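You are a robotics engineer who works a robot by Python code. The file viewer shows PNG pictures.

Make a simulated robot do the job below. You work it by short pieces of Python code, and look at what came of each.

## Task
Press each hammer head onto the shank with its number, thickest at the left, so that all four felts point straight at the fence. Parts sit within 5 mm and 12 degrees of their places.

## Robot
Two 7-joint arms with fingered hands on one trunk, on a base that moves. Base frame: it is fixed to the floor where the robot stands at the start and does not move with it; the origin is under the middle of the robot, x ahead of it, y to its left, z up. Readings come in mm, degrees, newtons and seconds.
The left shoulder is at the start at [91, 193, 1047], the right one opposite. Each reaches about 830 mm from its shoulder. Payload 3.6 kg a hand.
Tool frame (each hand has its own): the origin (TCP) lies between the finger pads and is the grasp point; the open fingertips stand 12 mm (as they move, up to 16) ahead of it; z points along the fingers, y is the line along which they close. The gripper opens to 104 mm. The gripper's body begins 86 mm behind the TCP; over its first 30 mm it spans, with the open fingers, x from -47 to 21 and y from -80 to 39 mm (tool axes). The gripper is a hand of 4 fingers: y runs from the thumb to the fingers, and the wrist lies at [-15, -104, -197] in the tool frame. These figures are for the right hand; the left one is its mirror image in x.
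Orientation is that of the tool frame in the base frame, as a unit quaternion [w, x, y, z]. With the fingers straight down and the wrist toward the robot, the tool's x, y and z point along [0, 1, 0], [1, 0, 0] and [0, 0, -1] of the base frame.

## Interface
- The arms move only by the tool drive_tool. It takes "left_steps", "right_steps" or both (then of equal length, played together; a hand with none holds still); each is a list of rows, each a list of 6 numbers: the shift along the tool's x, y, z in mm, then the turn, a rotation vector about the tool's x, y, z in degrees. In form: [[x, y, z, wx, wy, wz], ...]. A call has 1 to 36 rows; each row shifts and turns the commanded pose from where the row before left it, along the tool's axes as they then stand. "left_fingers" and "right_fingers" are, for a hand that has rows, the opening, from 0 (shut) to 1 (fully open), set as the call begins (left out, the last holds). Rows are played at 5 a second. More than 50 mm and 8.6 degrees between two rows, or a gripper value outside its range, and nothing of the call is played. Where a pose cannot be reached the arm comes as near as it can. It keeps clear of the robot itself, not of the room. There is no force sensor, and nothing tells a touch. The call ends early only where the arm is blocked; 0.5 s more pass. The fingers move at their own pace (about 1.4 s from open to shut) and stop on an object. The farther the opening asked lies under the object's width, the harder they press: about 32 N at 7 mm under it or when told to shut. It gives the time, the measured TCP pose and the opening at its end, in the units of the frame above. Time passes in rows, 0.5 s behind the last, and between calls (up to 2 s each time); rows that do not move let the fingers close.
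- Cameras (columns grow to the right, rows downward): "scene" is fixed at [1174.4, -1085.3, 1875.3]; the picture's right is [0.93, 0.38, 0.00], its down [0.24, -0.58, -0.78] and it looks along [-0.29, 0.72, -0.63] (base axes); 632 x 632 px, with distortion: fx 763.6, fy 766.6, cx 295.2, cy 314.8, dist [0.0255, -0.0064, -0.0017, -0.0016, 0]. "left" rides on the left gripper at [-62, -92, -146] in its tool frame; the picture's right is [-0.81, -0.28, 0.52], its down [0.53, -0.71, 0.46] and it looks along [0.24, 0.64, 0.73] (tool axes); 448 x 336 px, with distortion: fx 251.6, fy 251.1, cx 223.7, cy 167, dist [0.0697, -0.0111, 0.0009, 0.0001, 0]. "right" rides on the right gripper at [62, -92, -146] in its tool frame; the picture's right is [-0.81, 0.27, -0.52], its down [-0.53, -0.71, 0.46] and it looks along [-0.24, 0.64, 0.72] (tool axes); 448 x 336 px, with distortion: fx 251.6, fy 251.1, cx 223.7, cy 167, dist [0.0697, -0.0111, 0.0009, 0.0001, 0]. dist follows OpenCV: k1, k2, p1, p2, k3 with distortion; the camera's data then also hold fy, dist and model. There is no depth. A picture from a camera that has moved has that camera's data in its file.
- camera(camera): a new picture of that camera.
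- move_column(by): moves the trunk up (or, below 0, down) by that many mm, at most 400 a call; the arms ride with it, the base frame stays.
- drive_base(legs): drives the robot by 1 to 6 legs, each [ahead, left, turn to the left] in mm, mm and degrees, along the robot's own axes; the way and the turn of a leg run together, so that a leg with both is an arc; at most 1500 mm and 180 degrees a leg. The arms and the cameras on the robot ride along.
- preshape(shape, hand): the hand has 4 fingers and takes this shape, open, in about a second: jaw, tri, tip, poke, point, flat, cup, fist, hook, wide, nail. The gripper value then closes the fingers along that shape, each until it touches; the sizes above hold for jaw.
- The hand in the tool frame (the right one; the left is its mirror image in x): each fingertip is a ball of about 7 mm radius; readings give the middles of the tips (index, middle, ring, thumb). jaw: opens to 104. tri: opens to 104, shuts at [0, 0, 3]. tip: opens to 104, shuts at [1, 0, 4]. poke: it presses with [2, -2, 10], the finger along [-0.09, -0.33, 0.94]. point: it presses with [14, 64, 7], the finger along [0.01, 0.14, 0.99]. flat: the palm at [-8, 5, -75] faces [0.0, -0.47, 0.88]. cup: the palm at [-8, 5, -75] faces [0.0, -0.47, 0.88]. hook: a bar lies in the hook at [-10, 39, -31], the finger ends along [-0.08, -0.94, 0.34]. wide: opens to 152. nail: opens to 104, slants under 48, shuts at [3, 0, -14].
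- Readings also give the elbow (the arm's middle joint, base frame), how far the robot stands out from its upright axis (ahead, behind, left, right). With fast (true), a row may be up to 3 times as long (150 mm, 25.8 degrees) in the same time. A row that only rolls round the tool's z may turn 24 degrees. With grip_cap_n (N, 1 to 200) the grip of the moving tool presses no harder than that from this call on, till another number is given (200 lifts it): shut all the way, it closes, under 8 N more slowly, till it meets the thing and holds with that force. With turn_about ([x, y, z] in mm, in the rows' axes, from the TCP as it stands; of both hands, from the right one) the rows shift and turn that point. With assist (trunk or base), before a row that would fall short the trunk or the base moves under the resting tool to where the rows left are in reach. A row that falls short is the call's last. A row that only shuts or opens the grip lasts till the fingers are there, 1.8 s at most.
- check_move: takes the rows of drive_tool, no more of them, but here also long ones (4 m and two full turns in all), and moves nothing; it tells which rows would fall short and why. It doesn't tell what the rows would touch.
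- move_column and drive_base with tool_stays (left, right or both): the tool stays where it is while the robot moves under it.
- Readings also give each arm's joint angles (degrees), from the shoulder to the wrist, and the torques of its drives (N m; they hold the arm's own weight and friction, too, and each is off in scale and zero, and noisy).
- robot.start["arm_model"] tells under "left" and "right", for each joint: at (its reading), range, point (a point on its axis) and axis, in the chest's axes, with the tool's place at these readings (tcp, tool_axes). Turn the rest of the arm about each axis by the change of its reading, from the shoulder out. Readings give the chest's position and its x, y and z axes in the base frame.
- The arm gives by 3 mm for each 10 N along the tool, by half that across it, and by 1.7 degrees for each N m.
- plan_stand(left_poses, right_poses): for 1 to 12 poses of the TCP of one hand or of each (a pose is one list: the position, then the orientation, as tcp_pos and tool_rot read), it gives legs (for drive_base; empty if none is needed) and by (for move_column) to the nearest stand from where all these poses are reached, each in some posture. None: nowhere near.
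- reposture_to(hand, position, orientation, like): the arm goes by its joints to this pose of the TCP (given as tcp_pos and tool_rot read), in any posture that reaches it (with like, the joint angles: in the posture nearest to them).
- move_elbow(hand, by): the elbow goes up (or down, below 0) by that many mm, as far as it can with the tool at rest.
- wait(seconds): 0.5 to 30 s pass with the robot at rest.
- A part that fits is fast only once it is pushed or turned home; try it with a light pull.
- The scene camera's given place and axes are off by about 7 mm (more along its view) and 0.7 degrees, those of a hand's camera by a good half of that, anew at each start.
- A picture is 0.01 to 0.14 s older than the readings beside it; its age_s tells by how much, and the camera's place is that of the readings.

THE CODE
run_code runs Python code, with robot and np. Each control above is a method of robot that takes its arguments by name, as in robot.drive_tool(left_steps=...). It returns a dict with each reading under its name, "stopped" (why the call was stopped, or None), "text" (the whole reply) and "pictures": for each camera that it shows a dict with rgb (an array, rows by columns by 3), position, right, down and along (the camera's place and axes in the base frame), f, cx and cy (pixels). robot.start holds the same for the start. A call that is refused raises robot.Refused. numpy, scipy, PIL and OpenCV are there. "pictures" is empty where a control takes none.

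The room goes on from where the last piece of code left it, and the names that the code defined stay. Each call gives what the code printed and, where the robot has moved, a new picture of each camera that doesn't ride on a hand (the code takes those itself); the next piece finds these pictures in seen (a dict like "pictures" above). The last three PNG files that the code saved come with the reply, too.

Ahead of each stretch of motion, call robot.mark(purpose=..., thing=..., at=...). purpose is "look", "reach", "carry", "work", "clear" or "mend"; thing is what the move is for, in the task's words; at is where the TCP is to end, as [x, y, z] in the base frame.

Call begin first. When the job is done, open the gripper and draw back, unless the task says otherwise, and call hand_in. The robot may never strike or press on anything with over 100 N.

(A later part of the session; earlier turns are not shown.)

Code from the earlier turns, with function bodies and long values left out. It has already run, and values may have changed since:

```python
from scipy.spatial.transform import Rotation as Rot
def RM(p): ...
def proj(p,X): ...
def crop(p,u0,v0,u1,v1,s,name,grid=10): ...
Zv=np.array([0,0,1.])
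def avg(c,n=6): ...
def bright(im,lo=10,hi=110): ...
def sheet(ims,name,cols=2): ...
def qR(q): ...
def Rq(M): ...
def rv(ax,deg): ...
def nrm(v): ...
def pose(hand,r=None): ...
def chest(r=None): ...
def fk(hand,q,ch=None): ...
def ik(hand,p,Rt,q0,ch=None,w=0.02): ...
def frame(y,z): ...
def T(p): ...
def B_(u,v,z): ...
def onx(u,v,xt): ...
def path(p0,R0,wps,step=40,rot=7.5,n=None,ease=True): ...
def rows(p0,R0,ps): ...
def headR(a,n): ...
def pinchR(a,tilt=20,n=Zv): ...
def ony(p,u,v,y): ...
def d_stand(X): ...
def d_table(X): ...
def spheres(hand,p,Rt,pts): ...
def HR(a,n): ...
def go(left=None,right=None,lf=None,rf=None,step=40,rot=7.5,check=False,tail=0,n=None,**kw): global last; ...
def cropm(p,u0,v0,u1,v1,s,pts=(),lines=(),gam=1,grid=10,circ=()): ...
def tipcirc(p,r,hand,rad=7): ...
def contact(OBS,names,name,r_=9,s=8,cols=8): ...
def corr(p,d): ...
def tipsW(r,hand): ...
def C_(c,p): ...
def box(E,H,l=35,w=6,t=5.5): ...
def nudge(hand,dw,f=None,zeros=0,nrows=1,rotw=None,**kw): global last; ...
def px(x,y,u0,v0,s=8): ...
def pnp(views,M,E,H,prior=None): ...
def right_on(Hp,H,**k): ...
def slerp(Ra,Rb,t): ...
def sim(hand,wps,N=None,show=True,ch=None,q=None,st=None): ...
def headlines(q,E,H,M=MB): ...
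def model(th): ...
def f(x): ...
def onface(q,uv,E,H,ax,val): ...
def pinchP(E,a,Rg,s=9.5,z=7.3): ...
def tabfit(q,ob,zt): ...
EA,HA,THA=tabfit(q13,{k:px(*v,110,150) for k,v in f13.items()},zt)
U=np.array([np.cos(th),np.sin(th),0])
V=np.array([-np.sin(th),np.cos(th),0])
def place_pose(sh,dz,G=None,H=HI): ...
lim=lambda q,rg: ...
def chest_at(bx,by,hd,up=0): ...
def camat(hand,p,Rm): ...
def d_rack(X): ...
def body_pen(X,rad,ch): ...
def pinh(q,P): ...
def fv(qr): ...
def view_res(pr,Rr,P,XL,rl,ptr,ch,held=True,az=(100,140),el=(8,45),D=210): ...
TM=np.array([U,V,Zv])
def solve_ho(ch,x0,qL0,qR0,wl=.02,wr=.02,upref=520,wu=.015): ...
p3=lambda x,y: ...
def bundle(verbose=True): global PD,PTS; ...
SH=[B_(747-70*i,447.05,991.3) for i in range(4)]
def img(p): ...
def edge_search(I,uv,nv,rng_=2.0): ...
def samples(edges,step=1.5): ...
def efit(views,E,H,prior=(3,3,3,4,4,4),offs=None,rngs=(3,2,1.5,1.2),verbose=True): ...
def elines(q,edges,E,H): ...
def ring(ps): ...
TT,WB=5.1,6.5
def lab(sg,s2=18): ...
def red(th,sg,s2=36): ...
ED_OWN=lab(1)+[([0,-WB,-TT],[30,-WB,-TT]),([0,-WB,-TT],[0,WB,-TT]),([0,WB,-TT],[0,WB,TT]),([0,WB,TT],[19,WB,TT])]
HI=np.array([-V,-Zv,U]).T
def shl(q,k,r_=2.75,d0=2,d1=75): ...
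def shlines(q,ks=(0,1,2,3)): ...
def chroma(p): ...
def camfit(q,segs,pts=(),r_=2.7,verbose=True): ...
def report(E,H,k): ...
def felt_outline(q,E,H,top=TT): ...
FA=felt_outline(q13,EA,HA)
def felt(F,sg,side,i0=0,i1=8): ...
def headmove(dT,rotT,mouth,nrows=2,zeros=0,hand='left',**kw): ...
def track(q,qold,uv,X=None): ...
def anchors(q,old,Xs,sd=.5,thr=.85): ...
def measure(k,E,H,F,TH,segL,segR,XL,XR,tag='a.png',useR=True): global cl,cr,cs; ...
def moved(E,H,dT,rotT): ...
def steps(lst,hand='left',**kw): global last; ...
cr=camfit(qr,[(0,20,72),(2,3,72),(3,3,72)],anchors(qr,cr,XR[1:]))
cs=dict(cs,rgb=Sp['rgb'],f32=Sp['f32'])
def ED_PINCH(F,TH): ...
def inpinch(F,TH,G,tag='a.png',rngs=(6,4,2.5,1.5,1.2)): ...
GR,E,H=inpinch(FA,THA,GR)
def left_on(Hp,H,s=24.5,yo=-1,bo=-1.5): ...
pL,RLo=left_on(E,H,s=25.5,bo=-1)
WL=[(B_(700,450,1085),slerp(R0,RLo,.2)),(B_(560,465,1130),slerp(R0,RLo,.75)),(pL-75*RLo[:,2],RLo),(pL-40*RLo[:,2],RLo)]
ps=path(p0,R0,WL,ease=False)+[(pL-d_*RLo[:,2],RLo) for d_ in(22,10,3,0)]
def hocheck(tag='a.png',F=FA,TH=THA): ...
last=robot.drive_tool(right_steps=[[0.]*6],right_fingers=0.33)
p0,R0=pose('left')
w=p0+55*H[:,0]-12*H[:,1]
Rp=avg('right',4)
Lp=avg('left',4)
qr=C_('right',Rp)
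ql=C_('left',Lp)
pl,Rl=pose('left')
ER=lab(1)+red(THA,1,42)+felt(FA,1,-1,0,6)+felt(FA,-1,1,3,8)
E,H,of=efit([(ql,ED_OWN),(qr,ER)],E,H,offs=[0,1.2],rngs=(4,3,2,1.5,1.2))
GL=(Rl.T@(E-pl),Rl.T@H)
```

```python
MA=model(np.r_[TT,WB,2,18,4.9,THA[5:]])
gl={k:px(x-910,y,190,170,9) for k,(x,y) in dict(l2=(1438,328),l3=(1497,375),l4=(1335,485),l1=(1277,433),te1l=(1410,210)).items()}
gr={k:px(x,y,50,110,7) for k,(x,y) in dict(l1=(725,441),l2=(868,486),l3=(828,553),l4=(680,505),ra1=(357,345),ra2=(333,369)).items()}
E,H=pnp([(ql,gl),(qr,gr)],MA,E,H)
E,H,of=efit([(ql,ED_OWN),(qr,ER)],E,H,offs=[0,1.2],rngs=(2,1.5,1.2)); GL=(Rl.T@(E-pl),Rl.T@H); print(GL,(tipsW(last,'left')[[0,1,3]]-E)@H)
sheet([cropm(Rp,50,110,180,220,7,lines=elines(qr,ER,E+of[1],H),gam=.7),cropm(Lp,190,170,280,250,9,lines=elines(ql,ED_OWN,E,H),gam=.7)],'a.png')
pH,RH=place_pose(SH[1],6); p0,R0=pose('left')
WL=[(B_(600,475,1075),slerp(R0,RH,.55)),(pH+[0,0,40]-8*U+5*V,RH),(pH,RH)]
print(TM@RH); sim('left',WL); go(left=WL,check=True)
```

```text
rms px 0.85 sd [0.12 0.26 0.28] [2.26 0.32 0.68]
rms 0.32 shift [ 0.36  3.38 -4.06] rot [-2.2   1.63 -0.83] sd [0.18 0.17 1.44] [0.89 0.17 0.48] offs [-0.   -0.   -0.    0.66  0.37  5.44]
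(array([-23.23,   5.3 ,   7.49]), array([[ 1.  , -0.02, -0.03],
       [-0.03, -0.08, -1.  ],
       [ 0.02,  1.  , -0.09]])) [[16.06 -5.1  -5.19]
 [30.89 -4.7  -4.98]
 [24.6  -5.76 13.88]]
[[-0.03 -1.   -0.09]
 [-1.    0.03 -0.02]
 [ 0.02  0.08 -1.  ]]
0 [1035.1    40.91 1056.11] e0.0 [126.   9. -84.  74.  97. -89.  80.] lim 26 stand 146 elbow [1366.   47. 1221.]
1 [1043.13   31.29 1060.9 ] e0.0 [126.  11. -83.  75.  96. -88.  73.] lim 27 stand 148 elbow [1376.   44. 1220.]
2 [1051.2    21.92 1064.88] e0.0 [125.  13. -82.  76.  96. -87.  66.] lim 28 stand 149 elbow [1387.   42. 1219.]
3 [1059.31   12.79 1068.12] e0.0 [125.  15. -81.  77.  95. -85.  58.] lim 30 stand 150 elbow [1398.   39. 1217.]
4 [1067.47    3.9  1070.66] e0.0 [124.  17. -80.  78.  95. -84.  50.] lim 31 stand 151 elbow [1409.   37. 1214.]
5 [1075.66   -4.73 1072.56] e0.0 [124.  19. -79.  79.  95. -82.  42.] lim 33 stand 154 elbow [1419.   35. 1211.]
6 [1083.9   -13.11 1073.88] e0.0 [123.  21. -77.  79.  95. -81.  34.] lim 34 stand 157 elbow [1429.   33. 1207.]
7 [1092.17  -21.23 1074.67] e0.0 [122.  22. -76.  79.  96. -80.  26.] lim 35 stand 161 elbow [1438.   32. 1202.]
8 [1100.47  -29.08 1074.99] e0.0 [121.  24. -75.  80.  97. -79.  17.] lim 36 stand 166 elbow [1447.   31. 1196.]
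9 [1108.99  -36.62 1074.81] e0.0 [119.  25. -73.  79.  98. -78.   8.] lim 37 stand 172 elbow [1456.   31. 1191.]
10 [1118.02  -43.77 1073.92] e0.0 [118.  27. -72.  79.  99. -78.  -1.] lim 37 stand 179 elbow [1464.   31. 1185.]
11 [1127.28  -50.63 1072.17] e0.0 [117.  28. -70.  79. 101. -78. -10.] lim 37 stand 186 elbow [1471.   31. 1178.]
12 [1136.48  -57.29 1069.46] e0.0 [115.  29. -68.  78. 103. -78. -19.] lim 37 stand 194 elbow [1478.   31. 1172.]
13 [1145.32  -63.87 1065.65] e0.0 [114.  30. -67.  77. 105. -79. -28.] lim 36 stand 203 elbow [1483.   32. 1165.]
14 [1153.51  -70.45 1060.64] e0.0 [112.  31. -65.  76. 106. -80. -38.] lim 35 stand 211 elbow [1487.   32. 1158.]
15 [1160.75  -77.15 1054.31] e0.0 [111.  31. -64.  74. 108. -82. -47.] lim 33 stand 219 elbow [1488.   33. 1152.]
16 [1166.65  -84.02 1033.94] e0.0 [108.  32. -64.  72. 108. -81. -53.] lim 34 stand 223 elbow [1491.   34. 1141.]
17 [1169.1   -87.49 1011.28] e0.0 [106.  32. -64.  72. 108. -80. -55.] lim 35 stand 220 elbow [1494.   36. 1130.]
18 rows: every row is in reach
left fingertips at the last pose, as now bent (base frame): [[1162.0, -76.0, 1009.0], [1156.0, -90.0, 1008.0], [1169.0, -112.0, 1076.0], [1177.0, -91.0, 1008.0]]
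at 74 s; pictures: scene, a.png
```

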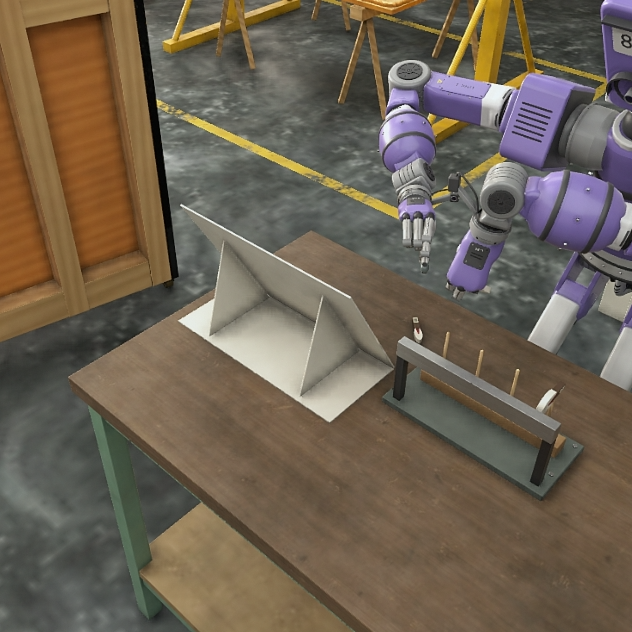

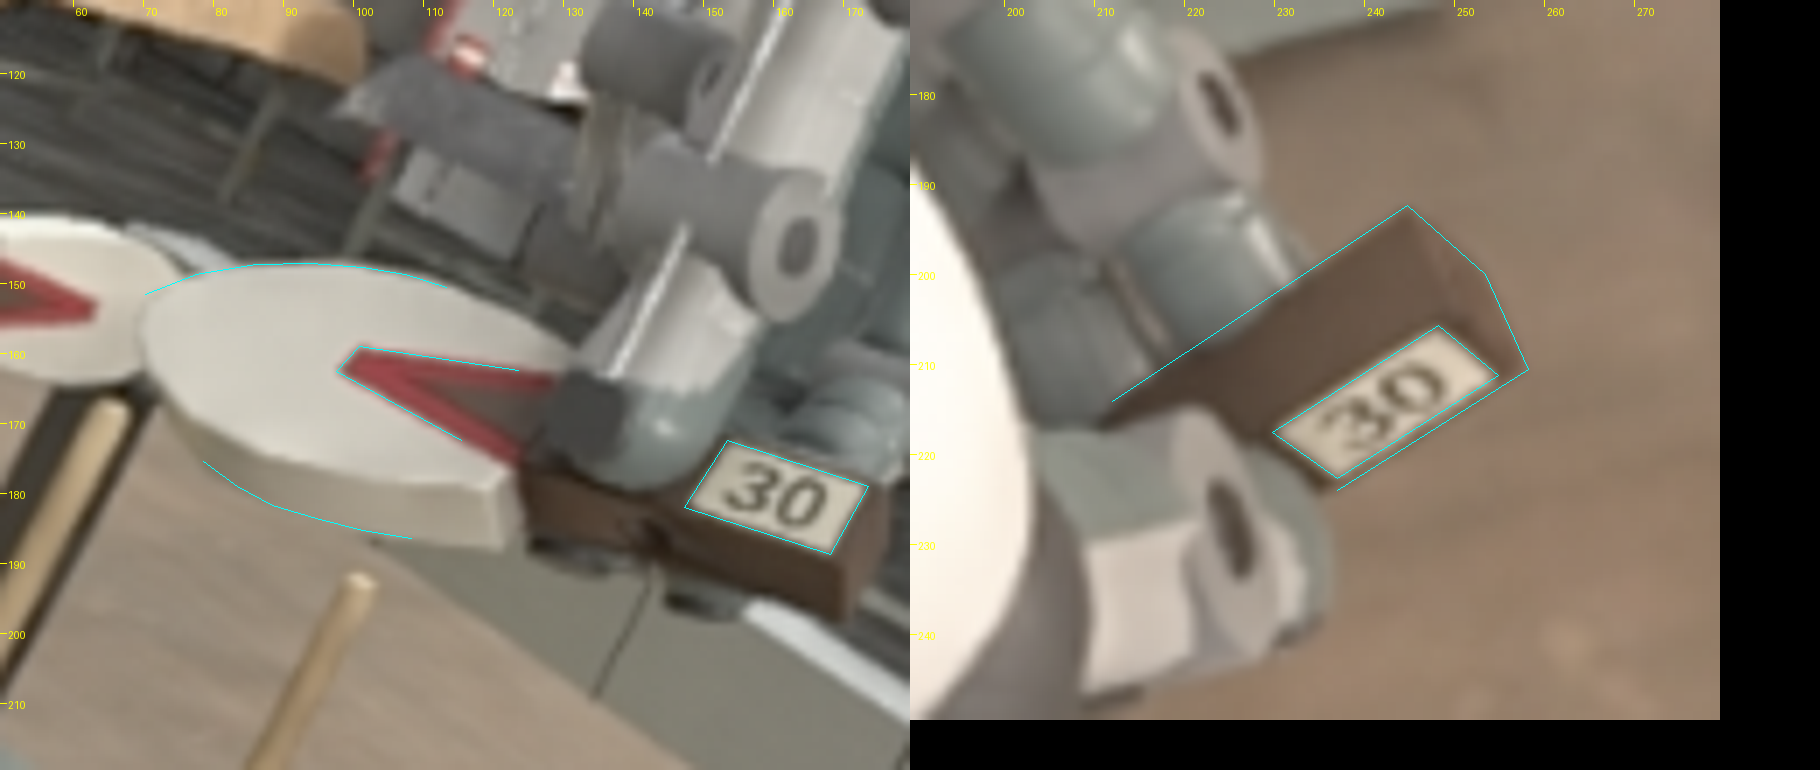

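```python
TT,WB=5.0,6.4
def lab(sg,s2=17.8): 
    t=sg*(TT+.1); w=4.75; return [([2.2,-w,t],[2.2,w,t]),([2.2,-w,t],[s2,-w,t]),([2.2,w,t],[s2,w,t])]+([([17.8,-w,t],[17.8,w,t])] if s2==17.8 else [])
ED_OWN=lab(1)+[([0,-WB,-TT],[30,-WB,-TT]),([0,-WB,-TT],[0,WB,-TT]),([0,WB,-TT],[0,WB,TT]),([0,WB,TT],[19,WB,TT])]
ED_SIDE=lab(-1,12)+[([0,-WB,TT],[0,WB,TT]),([0,-WB,TT],[0,-WB,-TT])]
ER=lab(1)+red(THA,1,42)+felt(FA,1,-1,0,6)+felt(FA,-1,1,3,8)
E,H=pnp([(ql,gl),(qr,gr)],MA,E,H)
E,H,of=efit([(ql,ED_OWN),(qr,ER)],E,H,rngs=(2,1.5,1.2)); GL=(Rl.T@(E-pl),Rl.T@H); print(GL,(tipsW(last,'left')[[0,1,3]]-E)@H)
pH,RH=place_pose(SH[1],7); p0,R0=pose('left')
WL=[(B_(600,475,1075),slerp(R0,RH,.6)),(pH+[0,0,35]-6*U+4*V,RH)]
ps=path(p0,R0,WL,ease=False)+[(pH+[0,0,d_],RH) for d_ in(16,5,0)]
robot.mark(purpose="carry",thing="hammer head 30",at=pH.tolist())
last=robot.drive_tool(left_steps=rows(p0,R0,ps)); print(last['stopped'],pose('left')[0]-pH,last['left_joint angles'],last['left_joint torques'],last['left_fingertips'])
Rp=avg('right',4); Lp=avg('left',4); Sp=avg('scene',4); qr=C_('right',Rp); ql=C_('left',Lp); pl,Rl=pose('left'); E=pl+Rl@GL[0]; H=Rl@GL[1]
cropm(Lp,190,100,330,290,7,lines=elines(ql,ED_OWN,E,H)+shlines(ql),pts=proj(ql,[PTS['sc_f'],PTS['sc_b']]+SH),gam=.6).save('a.png')
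cropm(Rp,0,110,150,260,8,lines=elines(qr,ED_SIDE,E,H)+shlines(qr),pts=proj(qr,SH),gam=.7).save('b.png')
```

```text
rms px 0.85 sd [0.12 0.26 0.28] [2.26 0.32 0.68]
rms 0.22 shift [-0.62 -0.49 -0.18] rot [-2.63 -0.25  0.75] sd [0.13 0.15 0.1 ] [1.   0.16 0.49] offs [-0. -0. -0.  0.  0.  0.]
(array([-24.21,   2.76,   2.61]), array([[ 1.  , -0.05, -0.06],
       [-0.07, -0.08, -0.99],
       [ 0.05,  1.  , -0.08]])) [[16.78 -0.87 -8.72]
 [31.61 -0.87 -9.01]
 [25.92 -1.91 10.04]]
None [ 0.3  -0.04  0.18] [107.5, 32.1, -65.7, 73.0, 108.5, -79.3, -56.5] [15.82, 0.27, 7.27, 0.9, 0.35, 0.43, 0.16] [[-6.6, 10.2, 4.5], [8.8, 9.9, 3.1], [25.2, -4.5, -65.2], [1.1, -8.8, 1.1]]
at 78 s; pictures: scene, a.png, b.png
```

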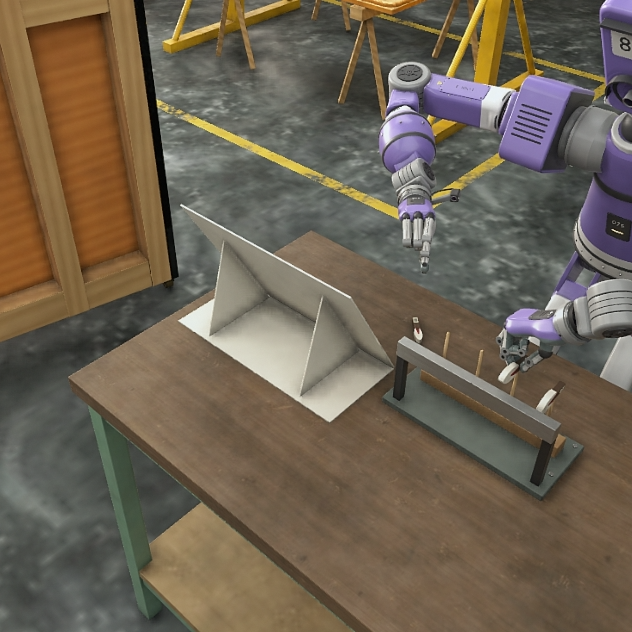

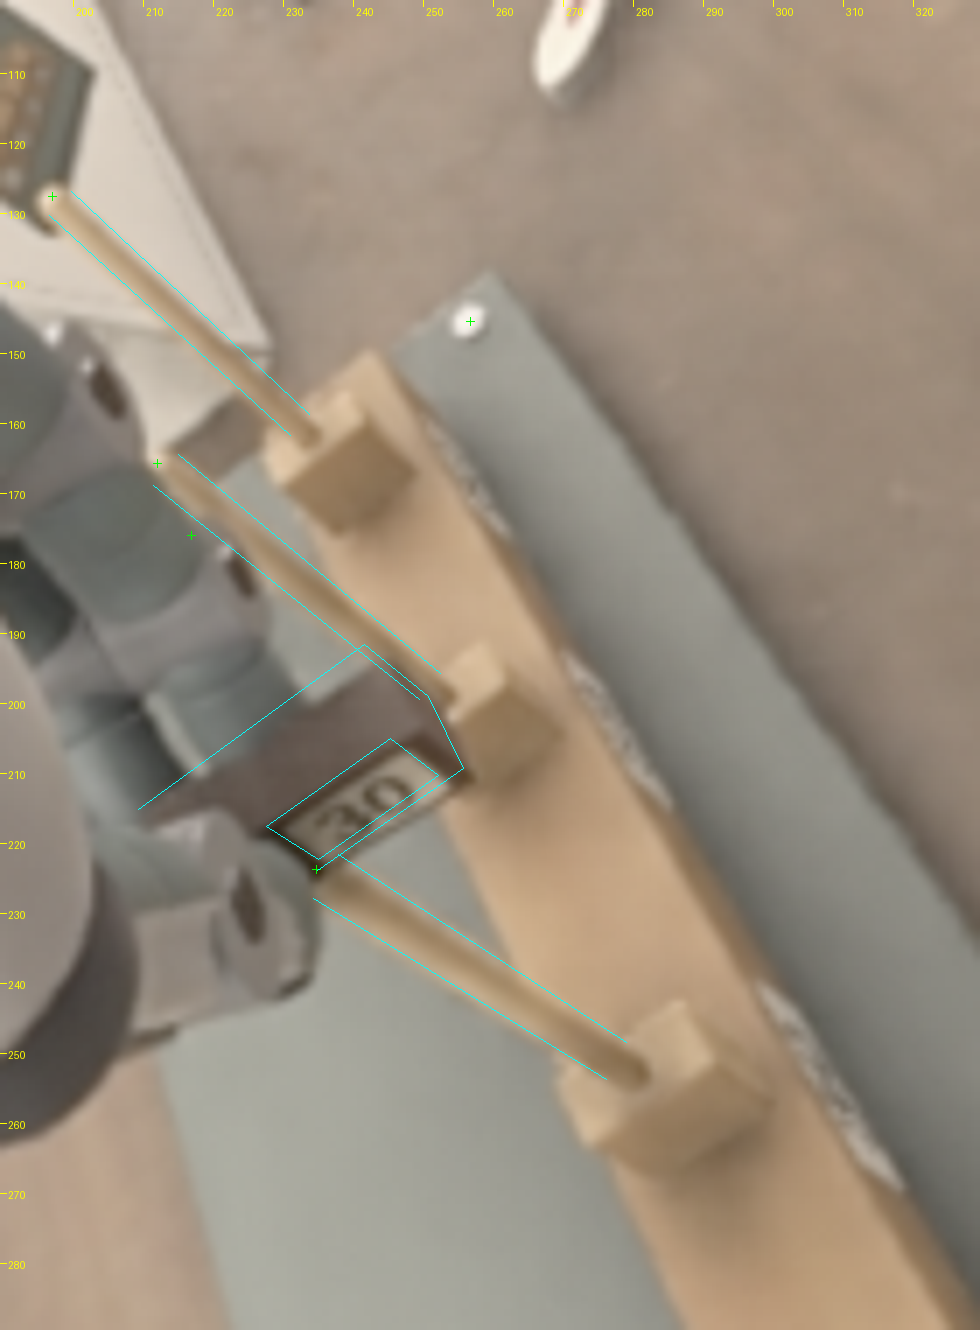

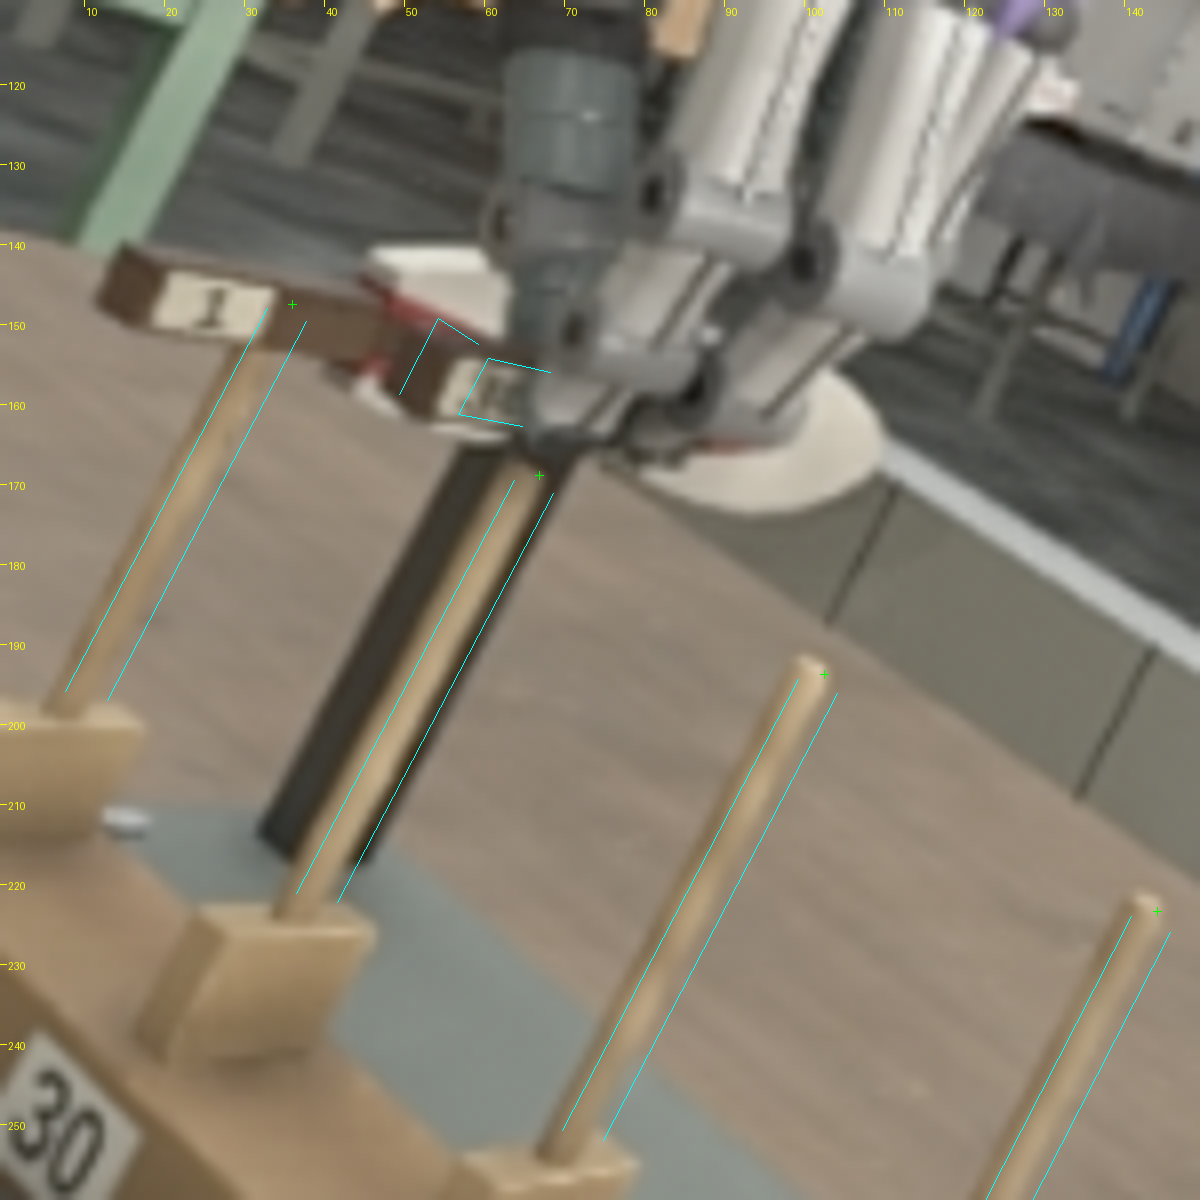

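```python
qr=dict(cr,rgb=Rp['rgb'],f32=Rp['f32']); cs=dict(cs,rgb=Sp['rgb'],f32=Sp['f32'])
cl=camfit(ql,[(1,8,48),(2,12,55),(3,8,60)],[(PTS['sc_f'],px(468,320,190,100,7),.4),(SH[3],px(50,199,190,100,7),.6)])
cr=camfit(qr,[(0,20,72),(2,3,72),(3,3,72)],anchors(qr,cr,[SH[2],SH[3]]))
E,H=pnp([(cl,{k:px(x,y,190,100,7) for k,(x,y) in dict(l2=(405,752),l3=(450,785),l1=(280,833),te2=(476,778)).items()}),(cr,dict(l2x=px(452,360,0,110),l3x=px(437,417,0,110)))],dict(MA,l2x=np.array([2.2,-4.75,-5]),l3x=np.array([2.2,4.75,-5])),E,H,prior=[3,3,3,1.5,1.5,1.5])
def measure(k,E,H,F,TH,segL=None,segR=None,XL=(),XR=(),tag='a.png',new=True,useS=True,iS=(2,8),rngs=(3,2,1.5,1.2),sR=10):
    global cl,cr,cs
    if new:
        Lp=avg('left',4);Rp=avg('right',4);Sp=avg('scene',4); ql=C_('left',Lp); qr=dict(cr,rgb=Rp['rgb'],f32=Rp['f32'])
        cl=camfit(ql,segL,anchors(ql,cl,XL,thr=.75)); cr=camfit(qr,segR,anchors(qr,cr,XR)); cs=dict(cs,rgb=Sp['rgb'],f32=Sp['f32'])
    ES=lab(-1,sR)+felt(F,-1,1,0,8)+felt(F,-1,-1,0,3); EC=felt(F,-1,-1,*iS)+felt(F,1,1,2,4)*(iS[0]==0)+red(TH,1,44)[1:]
    vs=[(cl,ED_OWN),(cr,ES)]+([(cs,EC)] if useS else [])
    E2,H2,of=efit(vs,E,H,prior=(2,2,2,2,2,2),offs=[0,0,.5][:len(vs)],rngs=rngs); d=report(E2,H2,k)
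    ims=[]
    for (q,ed),o,(w,hh,s_) in zip(vs,of,[(80,60,9),(100,70,7),(60,45,12)]):
        u,v=proj(q,E2+H2@[22 if q is cl else 40,5,0])[0]; u0,v0=max(0,int(u-w/2)),max(0,int(v-hh/2))
        ims.append(cropm(q,u0,v0,u0+w,v0+hh,s_,lines=elines(q,ed,E2+o,H2)+shlines(q,[k]),pts=proj(q,[SH[k],E2+H2@[22,WB,0]]),gam=.7))
    sheet(ims,tag)
    return E2,H2,d
E2,H2,d=measure(1,E,H,FA,THA,new=False,iS=(0,8),rngs=(2,1.5,1.2))
```

```text
cam [ 0.6  -0.31 -0.18  0.01  0.02  0.01] rms 0.18 [[-0.1, 0.5], [-0.2, -0.0]]
cam [ 0.23 -0.12  0.18  0.01 -0.02  0.02] rms 0.14 [[-0.2, -0.1], [0.1, -0.0]]
rms px 0.35 sd [0.24 0.14 0.27] [1.12 1.53 1.21]
rms 0.22 shift [-0.21  0.01 -0.33] rot [ 2.72  1.1  -2.19] sd [0.19 0.1  0.21] [0.54 0.91 0.36] offs [ 0.    0.   -0.   -0.   -0.    0.    0.27 -0.31 -0.34]
bore mouth - shank top (u,v,z): [0.03 0.76 5.46]  turn needed (about u,v,z): [3.5  0.18 2.01]
at 78 s; pictures: a.png
```

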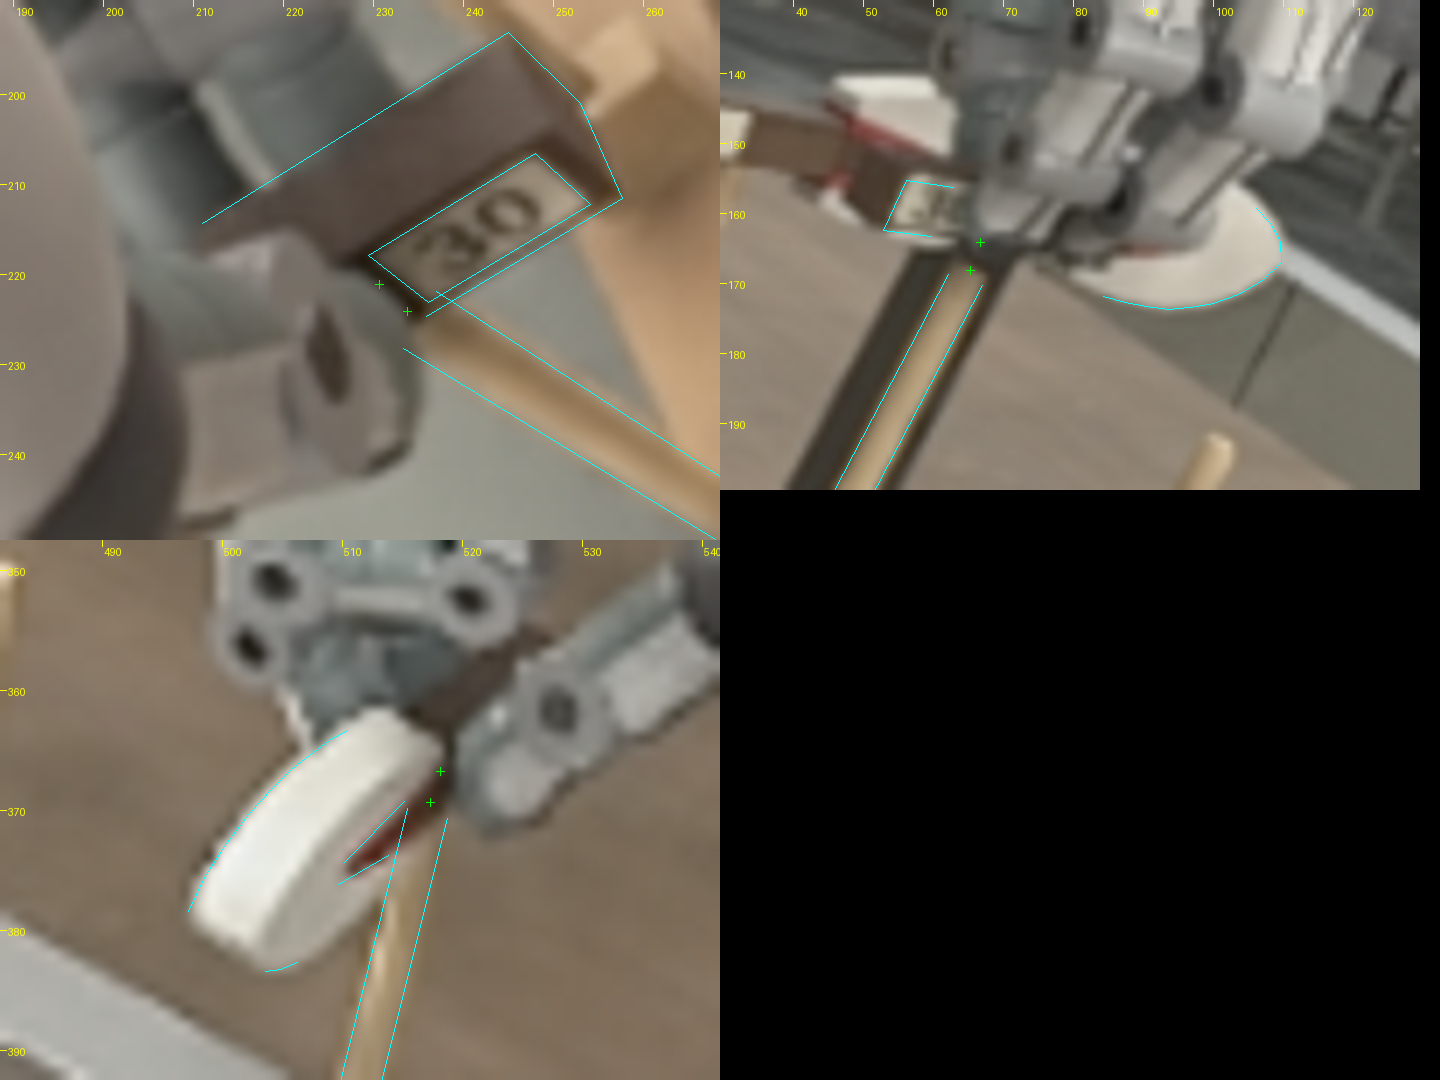

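```python
def headrows(lst,mouth,hand='left',**kw):
    """lst: [(shift u,v,z ; turn u,v,z about the bore's mouth)] one row each"""
    global last
    p0,R0=pose(hand); p,Rm,m=p0.copy(),R0,mouth.copy(); ps=[]
    for d in lst:
        d=np.r_[d,np.zeros(6-len(d))]; Rw=Rot.from_rotvec(np.radians(TM.T@d[3:])).as_matrix(); m2=m+TM.T@d[:3]; p=m2+Rw@(p-m); Rm=Rw@Rm; m=m2; ps.append((p,Rm))
    last=robot.drive_tool(**{hand+'_steps':rows(p0,R0,ps)},**kw)
    print('t',last['time'],'stopped',last['stopped'],T(last[hand+'_tcp_pos']),'moved',TM@(np.array(last[hand+'_tcp_pos'])-p0),'gap',last[hand+'_finger_gap'],'tips',last[hand+'_fingertips'],'tq',last[hand+'_joint torques'])
robot.mark(purpose="work",thing="hammer head 30",at=(pose('left')[0]+[0,0,-15]).tolist())
headrows([[-.15,-.2,-1.3,1.4,0,1],[-.15,-.2,-1.3,1.3,0,1],[0,0,-1.5],[0,0,-2],[0,0,-3]],E2+H2@[22,WB,0])
SL=[(1,14,48),(2,14,55),(3,8,60)]; SR=[(0,20,72),(2,3,72),(3,3,72)]; XL=[PTS['sc_f'],SH[3]]; XR=[SH[2],SH[3]]
E2,H2,d=measure(1,*moved(E2,H2,[-.3,-.7,-7.2],[2.7,0,2]),FA,THA,SL,SR,XL,XR)
```

```text
t 79.9 stopped None [ 678.05  445.62 1000.1 ] moved [-0.69  0.7  -8.4 ] gap 6.2 tips [[-7.2, 10.1, 2.1], [9.6, 9.3, 3.5], [25.2, -4.5, -65.2], [1.1, -8.8, 1.1]] tq [14.99, -1.12, 6.12, 0.52, -0.03, 0.56, 0.13]
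cam [ 1.4  -0.77 -0.18  0.02  0.04 -0.02] rms 0.20 [[0.4, -0.1], [0.1, -0.2]]
cam [-0.03 -0.17  0.05  0.01 -0.02  0.03] rms 0.13 [[-0.1, -0.0], [0.1, -0.0]]
rms 0.25 shift [0.15 0.34 0.15] rot [0.38 0.04 2.39] sd [0.17 0.13 0.21] [0.47 0.86 0.37] offs [ 0.    0.   -0.   -0.   -0.    0.    0.59 -0.26 -0.28]
bore mouth - shank top (u,v,z): [-0.08  0.17 -2.08]  turn needed (about u,v,z): [-1.59  0.58  0.05]
at 80 s; pictures: scene, a.png
```

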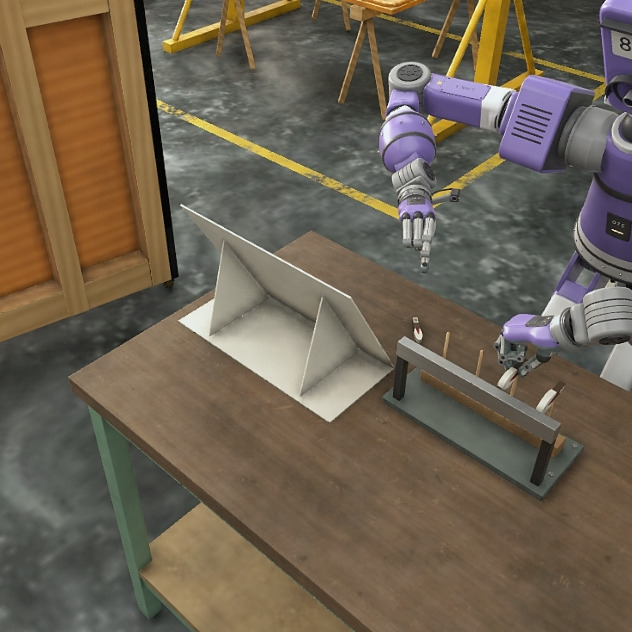

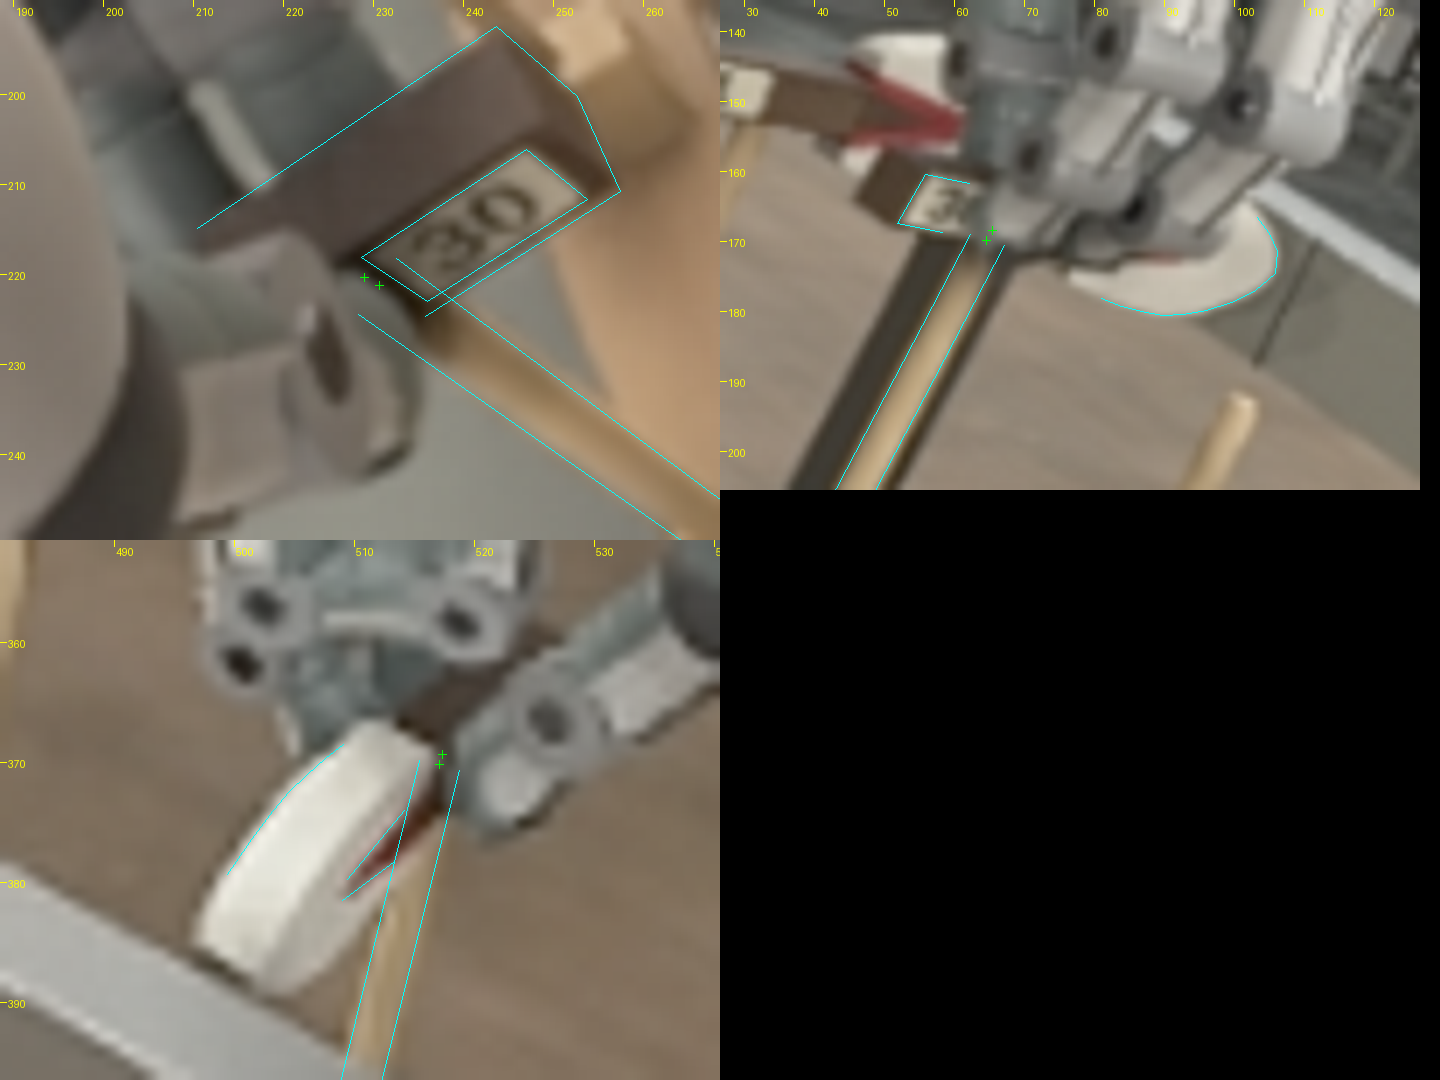

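```python
headrows([[0,0,-2,-.6,0,0]]+[[0,0,-3,-.6,0,0]]*4+[[0,0,-2,0,0,0],[0,0,0]],E2+H2@[22,WB,0])
SL=[(1,22,48),(2,14,55),(3,8,60)]
E2,H2,d=measure(1,*moved(E2,H2,[0,0,-5.5],[1,0,0]),FA,THA,SL,SR,XL,XR,iS=(3,8))
```

```text
t 81.4 stopped None [677.98 445.81 991.7 ] moved [-0.07  0.19 -8.4 ] gap 6.3 tips [[-7.2, 10.1, 2.1], [9.6, 9.3, 3.5], [25.2, -4.5, -65.2], [1.4, -8.5, 2.2]] tq [8.77, -0.14, 2.1, 0.55, -0.79, -0.18, 0.19]
cam [ 1.82 -0.62  0.02  0.01  0.02  0.01] rms 0.16 [[-0.0, 0.2]]
cam [-0.09 -0.09 -0.25  0.   -0.03  0.02] rms 0.13 [[-0.1, -0.1], [0.1, 0.1]]
rms 0.26 shift [-0.11  2.34 -0.11] rot [-0.5   0.97 -3.05] sd [0.19 0.11 0.22] [0.54 0.89 0.39] offs [ 0.    0.   -0.   -0.   -0.    0.    0.43 -0.23 -0.24]
bore mouth - shank top (u,v,z): [-0.22  0.05 -9.92]  turn needed (about u,v,z): [0.45 0.05 1.03]
at 81 s; pictures: scene, a.png
```

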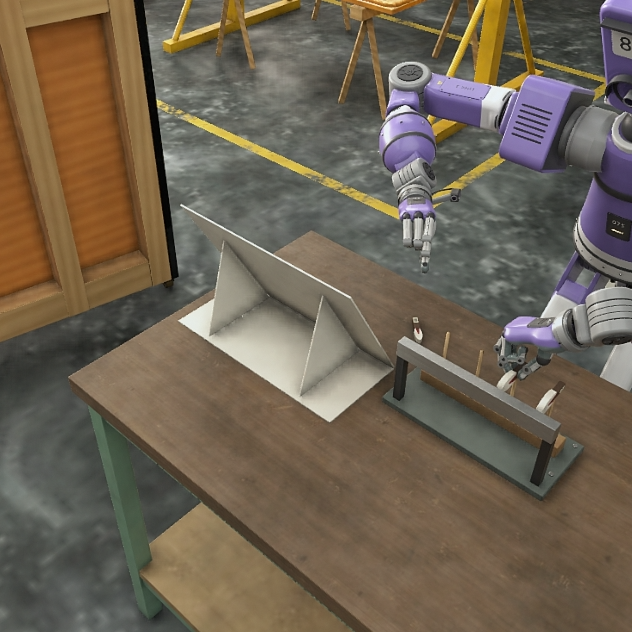

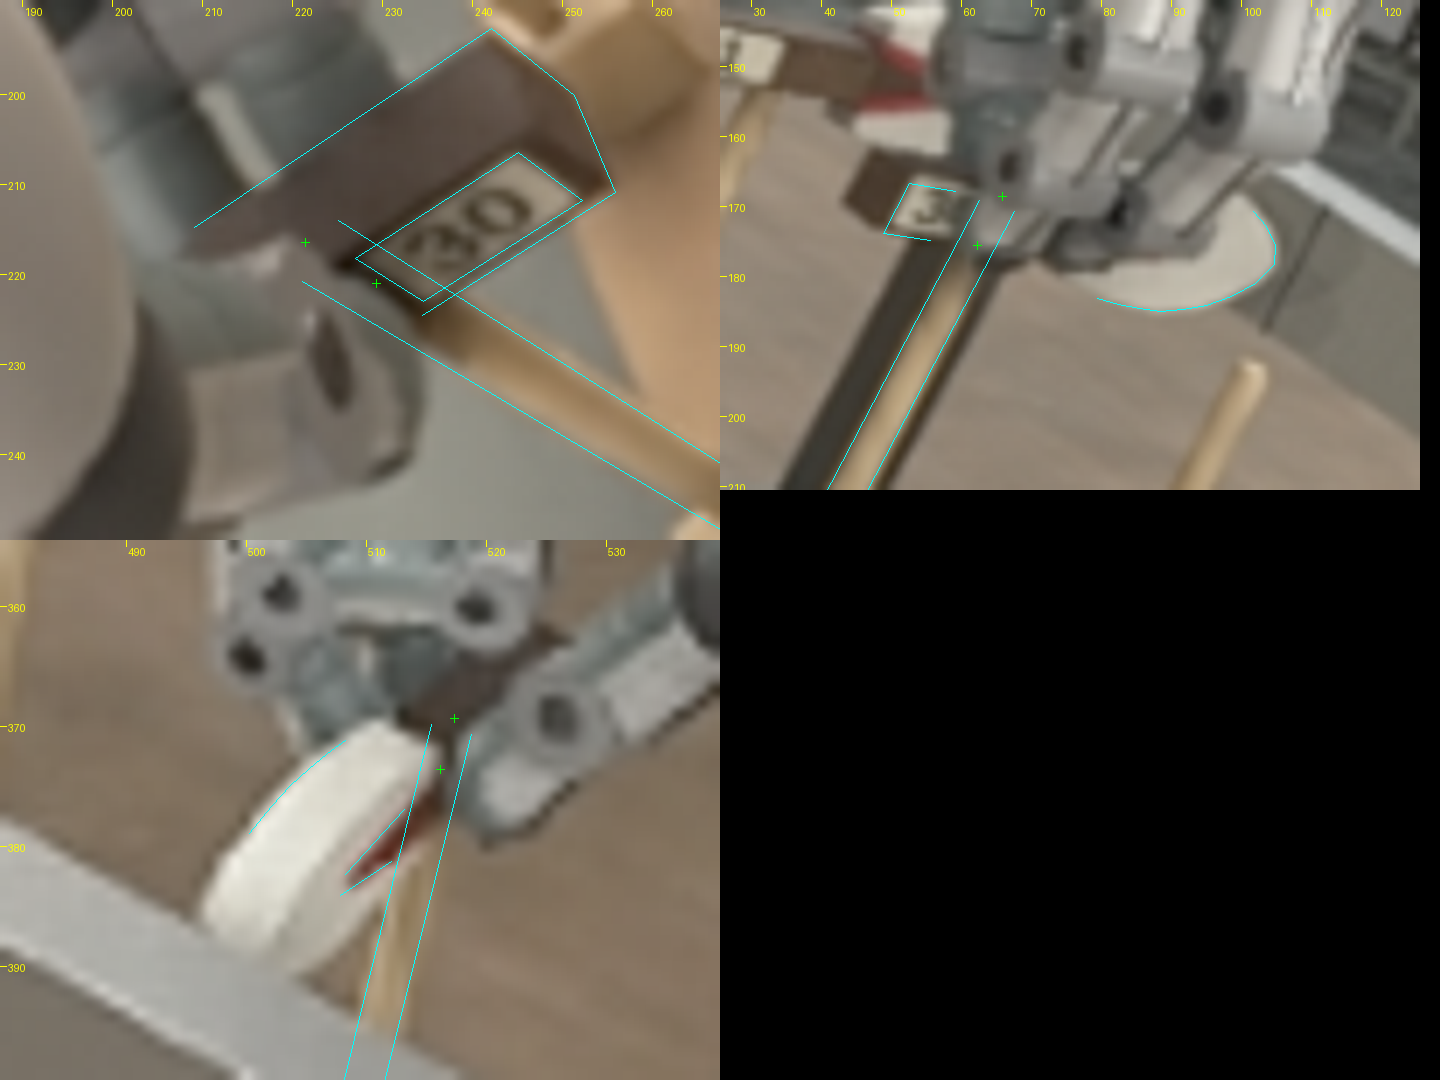

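```python
headrows([[0,0,3.3,.4,0,0]]*4+[[0,0,0]],E2+H2@[22,WB,0])
E2,H2,d=measure(1,*moved(E2,H2,[0,0,.7],[0,0,0]),FA,THA,SL,SR,XL,XR,iS=(3,8))
```

```text
t 82.7 stopped None [678.18 444.71 994.3 ] moved [ 0.2 -1.1  2.6] gap 5.8 tips [[-7.2, 10.1, 2.1], [9.6, 9.3, 3.5], [25.2, -4.5, -65.2], [1.4, -8.5, 2.2]] tq [19.22, -0.2, 10.18, 1.3, 0.78, 0.93, 0.2]
cam [ 1.63 -0.49 -0.5   0.04  0.05  0.02] rms 0.08 [[0.2, -0.2], [0.3, -0.3]]
cam [ 0.62  0.45  0.83 -0.02  0.01  0.01] rms 0.14 [[0.3, 0.4], [0.1, -0.0]]
rms 0.28 shift [-0.44 -0.18  0.21] rot [-0.27  0.11 -3.05] sd [0.18 0.12 0.2 ] [0.49 0.95 0.41] offs [ 0.    0.   -0.   -0.   -0.    0.    0.67 -0.21 -0.23]
bore mouth - shank top (u,v,z): [-0.03  0.14 -9.03]  turn needed (about u,v,z): [ 3.51 -0.25  1.14]
at 83 s; pictures: scene, a.png
```

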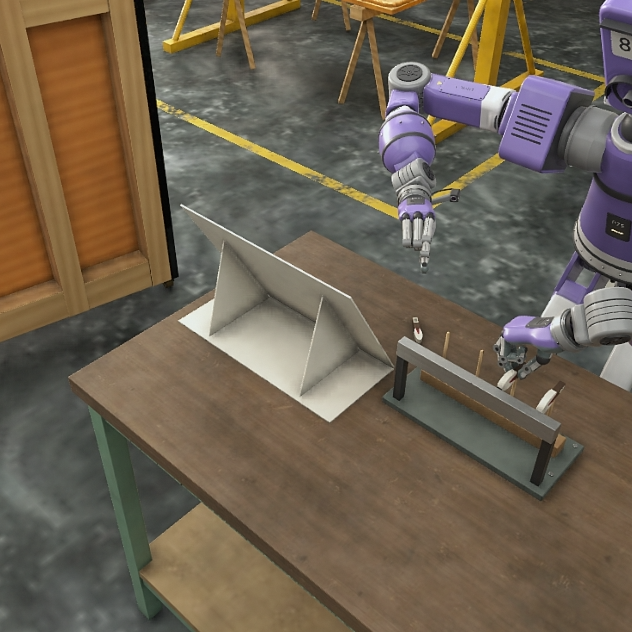

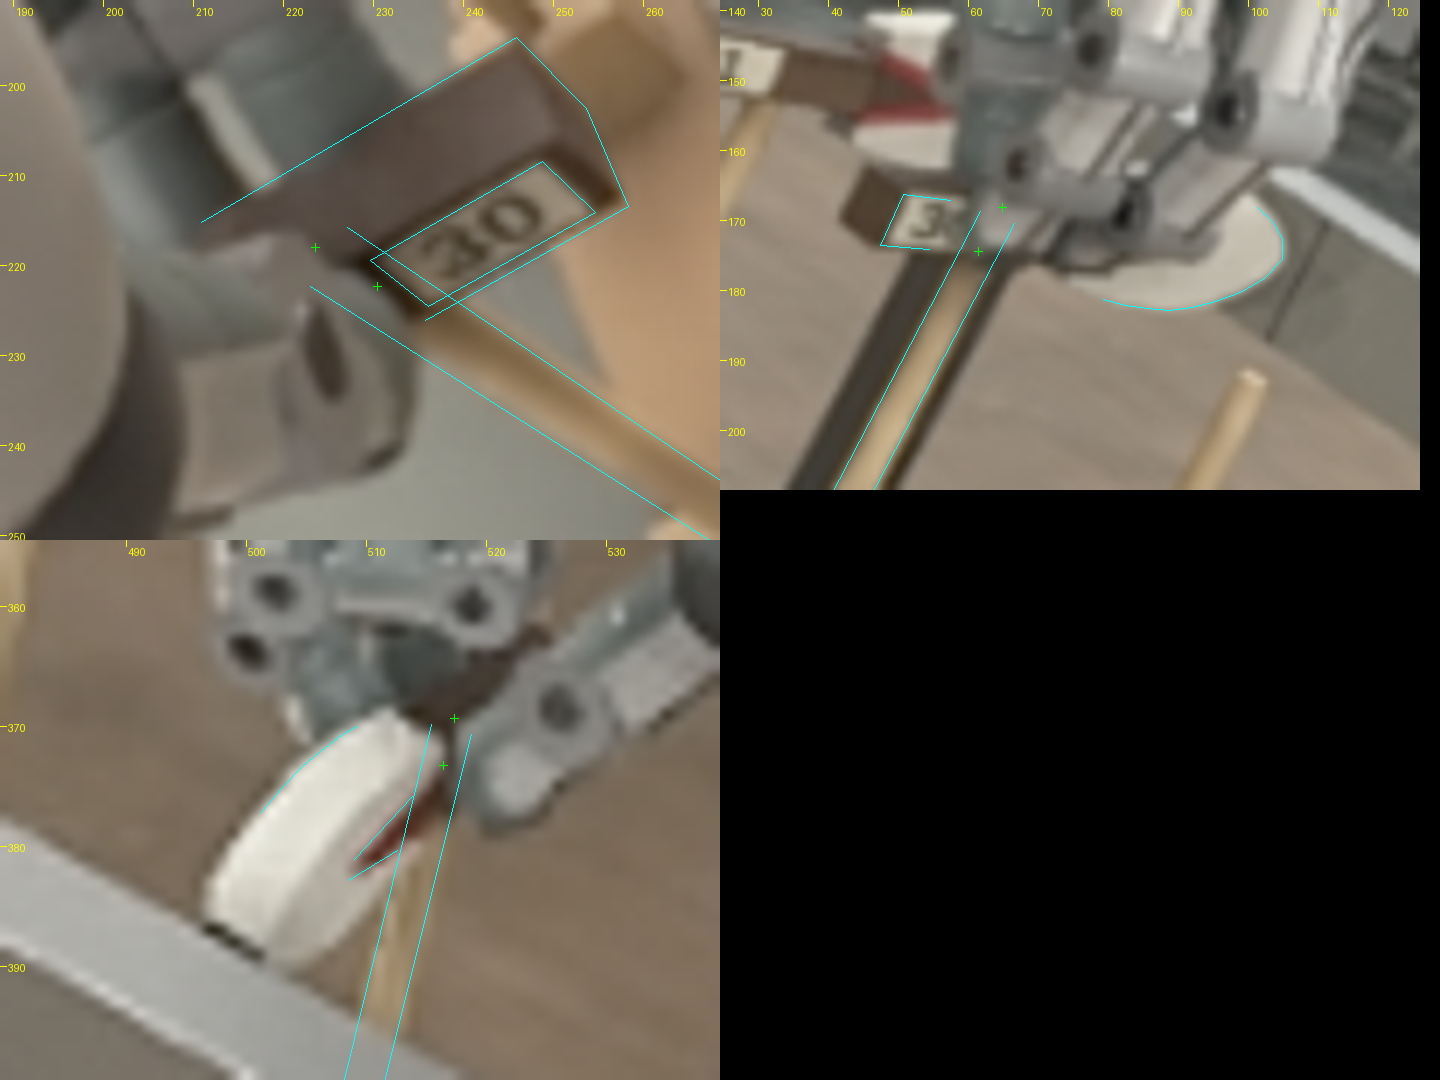

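```python
headrows([[0,0,-2.5,.7,0,.5],[0,0,-2.5,.7,0,.5]],E2+H2@[22,WB,0])
p0,R0=pose('left')
robot.mark(purpose="clear",thing="hammer head 30",at=(p0+[0,0,50]).tolist())
last=robot.drive_tool(left_steps=[[0.]*6],left_fingers=0.32); print(last['left_finger_gap'])
go(left=[(p0+[0,0,25],R0),(p0+[0,0,50],R0)],step=22)
Lp=avg('left',4);Rp=avg('right',4);Sp=avg('scene',4); ql=C_('left',Lp); qr=dict(cr,rgb=Rp['rgb'],f32=Rp['f32'])
cr=camfit(qr,[(0,20,72),(2,3,72),(3,3,72)],anchors(qr,cr,XR)); cs=dict(cs,rgb=Sp['rgb'],f32=Sp['f32'])
cl=camfit(ql,[(1,26,50),(2,3,50),(3,3,55)],anchors(ql,cl,[PTS['sc_f']],thr=.75))
def fit_on(k,F,TH,E,H,cams):
    EL=lab(1)+[([0,-WB,-TT],[35,-WB,-TT]),([0,-WB,-TT],[0,WB,-TT]),([0,WB,-TT],[0,WB,TT]),([26,WB,TT],[35,WB,TT]),([0,-WB,TT],[35,-WB,TT]),([0,-WB,-TT],[0,-WB,TT]),([36,-TH[8],-TT],[36,-TH[8],TT])]
    ES=lab(-1)+red(TH,-1)+felt(F,-1,1,0,8)+felt(F,-1,-1,0,3)+[([0,WB,TT],[0,WB,-TT]),([0,-WB,-TT],[0,WB,-TT])]
    EC=felt(F,-1,-1,2,8)+[([36,-TH[8],-TT],[36,-TH[8],TT]),([0,-WB,-TT],[0,-WB,TT]),([0,-WB,-TT],[18,-WB,-TT])]+felt(F,1,-1,3,8)
    vs=[(q,dict(l=EL,r=ES,s=EC)[t]) for t,q in cams]
    for it in range(2): E,H,of=efit(vs,E,H,prior=(2,2,2,4,4,4),offs=[.5 if t=='s' else 0 for t,q in cams],verbose=it==1)
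    report(E,H,k); ims=[]
    for (q,ed),o in zip(vs,of):
        P_=proj(q,[E+H@np.array(x) for x in([-5,-20,0],[-5,20,0],[88,20,0],[88,-20,0])]); u0,v0=np.maximum(P_.min(0),0).astype(int); u1,v1=P_.max(0).astype(int)+1; s_=max(2,int(min(640/(u1-u0),480/(v1-v0))))
        ims.append(cropm(q,u0,v0,u1,v1,s_,lines=elines(q,ed,E+o,H),gam=.7))
    return E,H,ims
E3,H3,ims=fit_on(1,FA,THA,SH[1]-HI@[22,WB,0]-9.5*Zv,HI,[('l',cl),('r',cr),('s',cs)]); ON2=(E3,H3)
sheet(ims+[crop(Lp,130,60,448,336,2,None,50)],'a.png')
```

```text
t 83.5 stopped None [677.09 445.9  992.9 ] moved [-1.09  1.19 -1.4 ] gap 7.0 tips [[-4.0, 9.8, 3.4], [9.0, 8.7, 3.0], [25.2, -4.5, -65.2], [1.9, -9.7, 2.2]] tq [15.45, -0.77, 6.28, 0.91, 0.16, 0.51, 0.23]
32.3
t 86.2 rows 4 stopped None
left [1164.9  -86.5 1043. ] err [ 0.6 -0.9  0.1] [0.29 0.19 0.15] gap 32.3 q [110.7, 31.1, -64.6, 71.0, 109.6, -82.1, -51.2] tips [[-7.4, 23.8, 3.9], [8.5, 23.0, 2.6], [25.3, -7.7, -56.3], [-0.6, -25.7, 3.4]]
cam [-0.35  0.09  0.    0.01 -0.04 -0.01] rms 0.17 [[-0.3, -0.1]]
cam [ 1.11 -1.33  0.49  0.01  0.02 -0.02] rms 0.08 [[0.1, 0.1]]
rms 0.21 shift [-0.01  0.06 -0.05] rot [-0.43 -0.04 -0.1 ] sd [0.11 0.1  0.12] [0.35 0.77 0.26] offs [ 0.    0.   -0.   -0.   -0.    0.    0.05 -0.1  -0.11]
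bore mouth - shank top (u,v,z): [-0.72  0.23 -9.01]  turn needed (about u,v,z): [ 0.58 -5.03 -1.74]
at 86 s; pictures: scene, a.png
```

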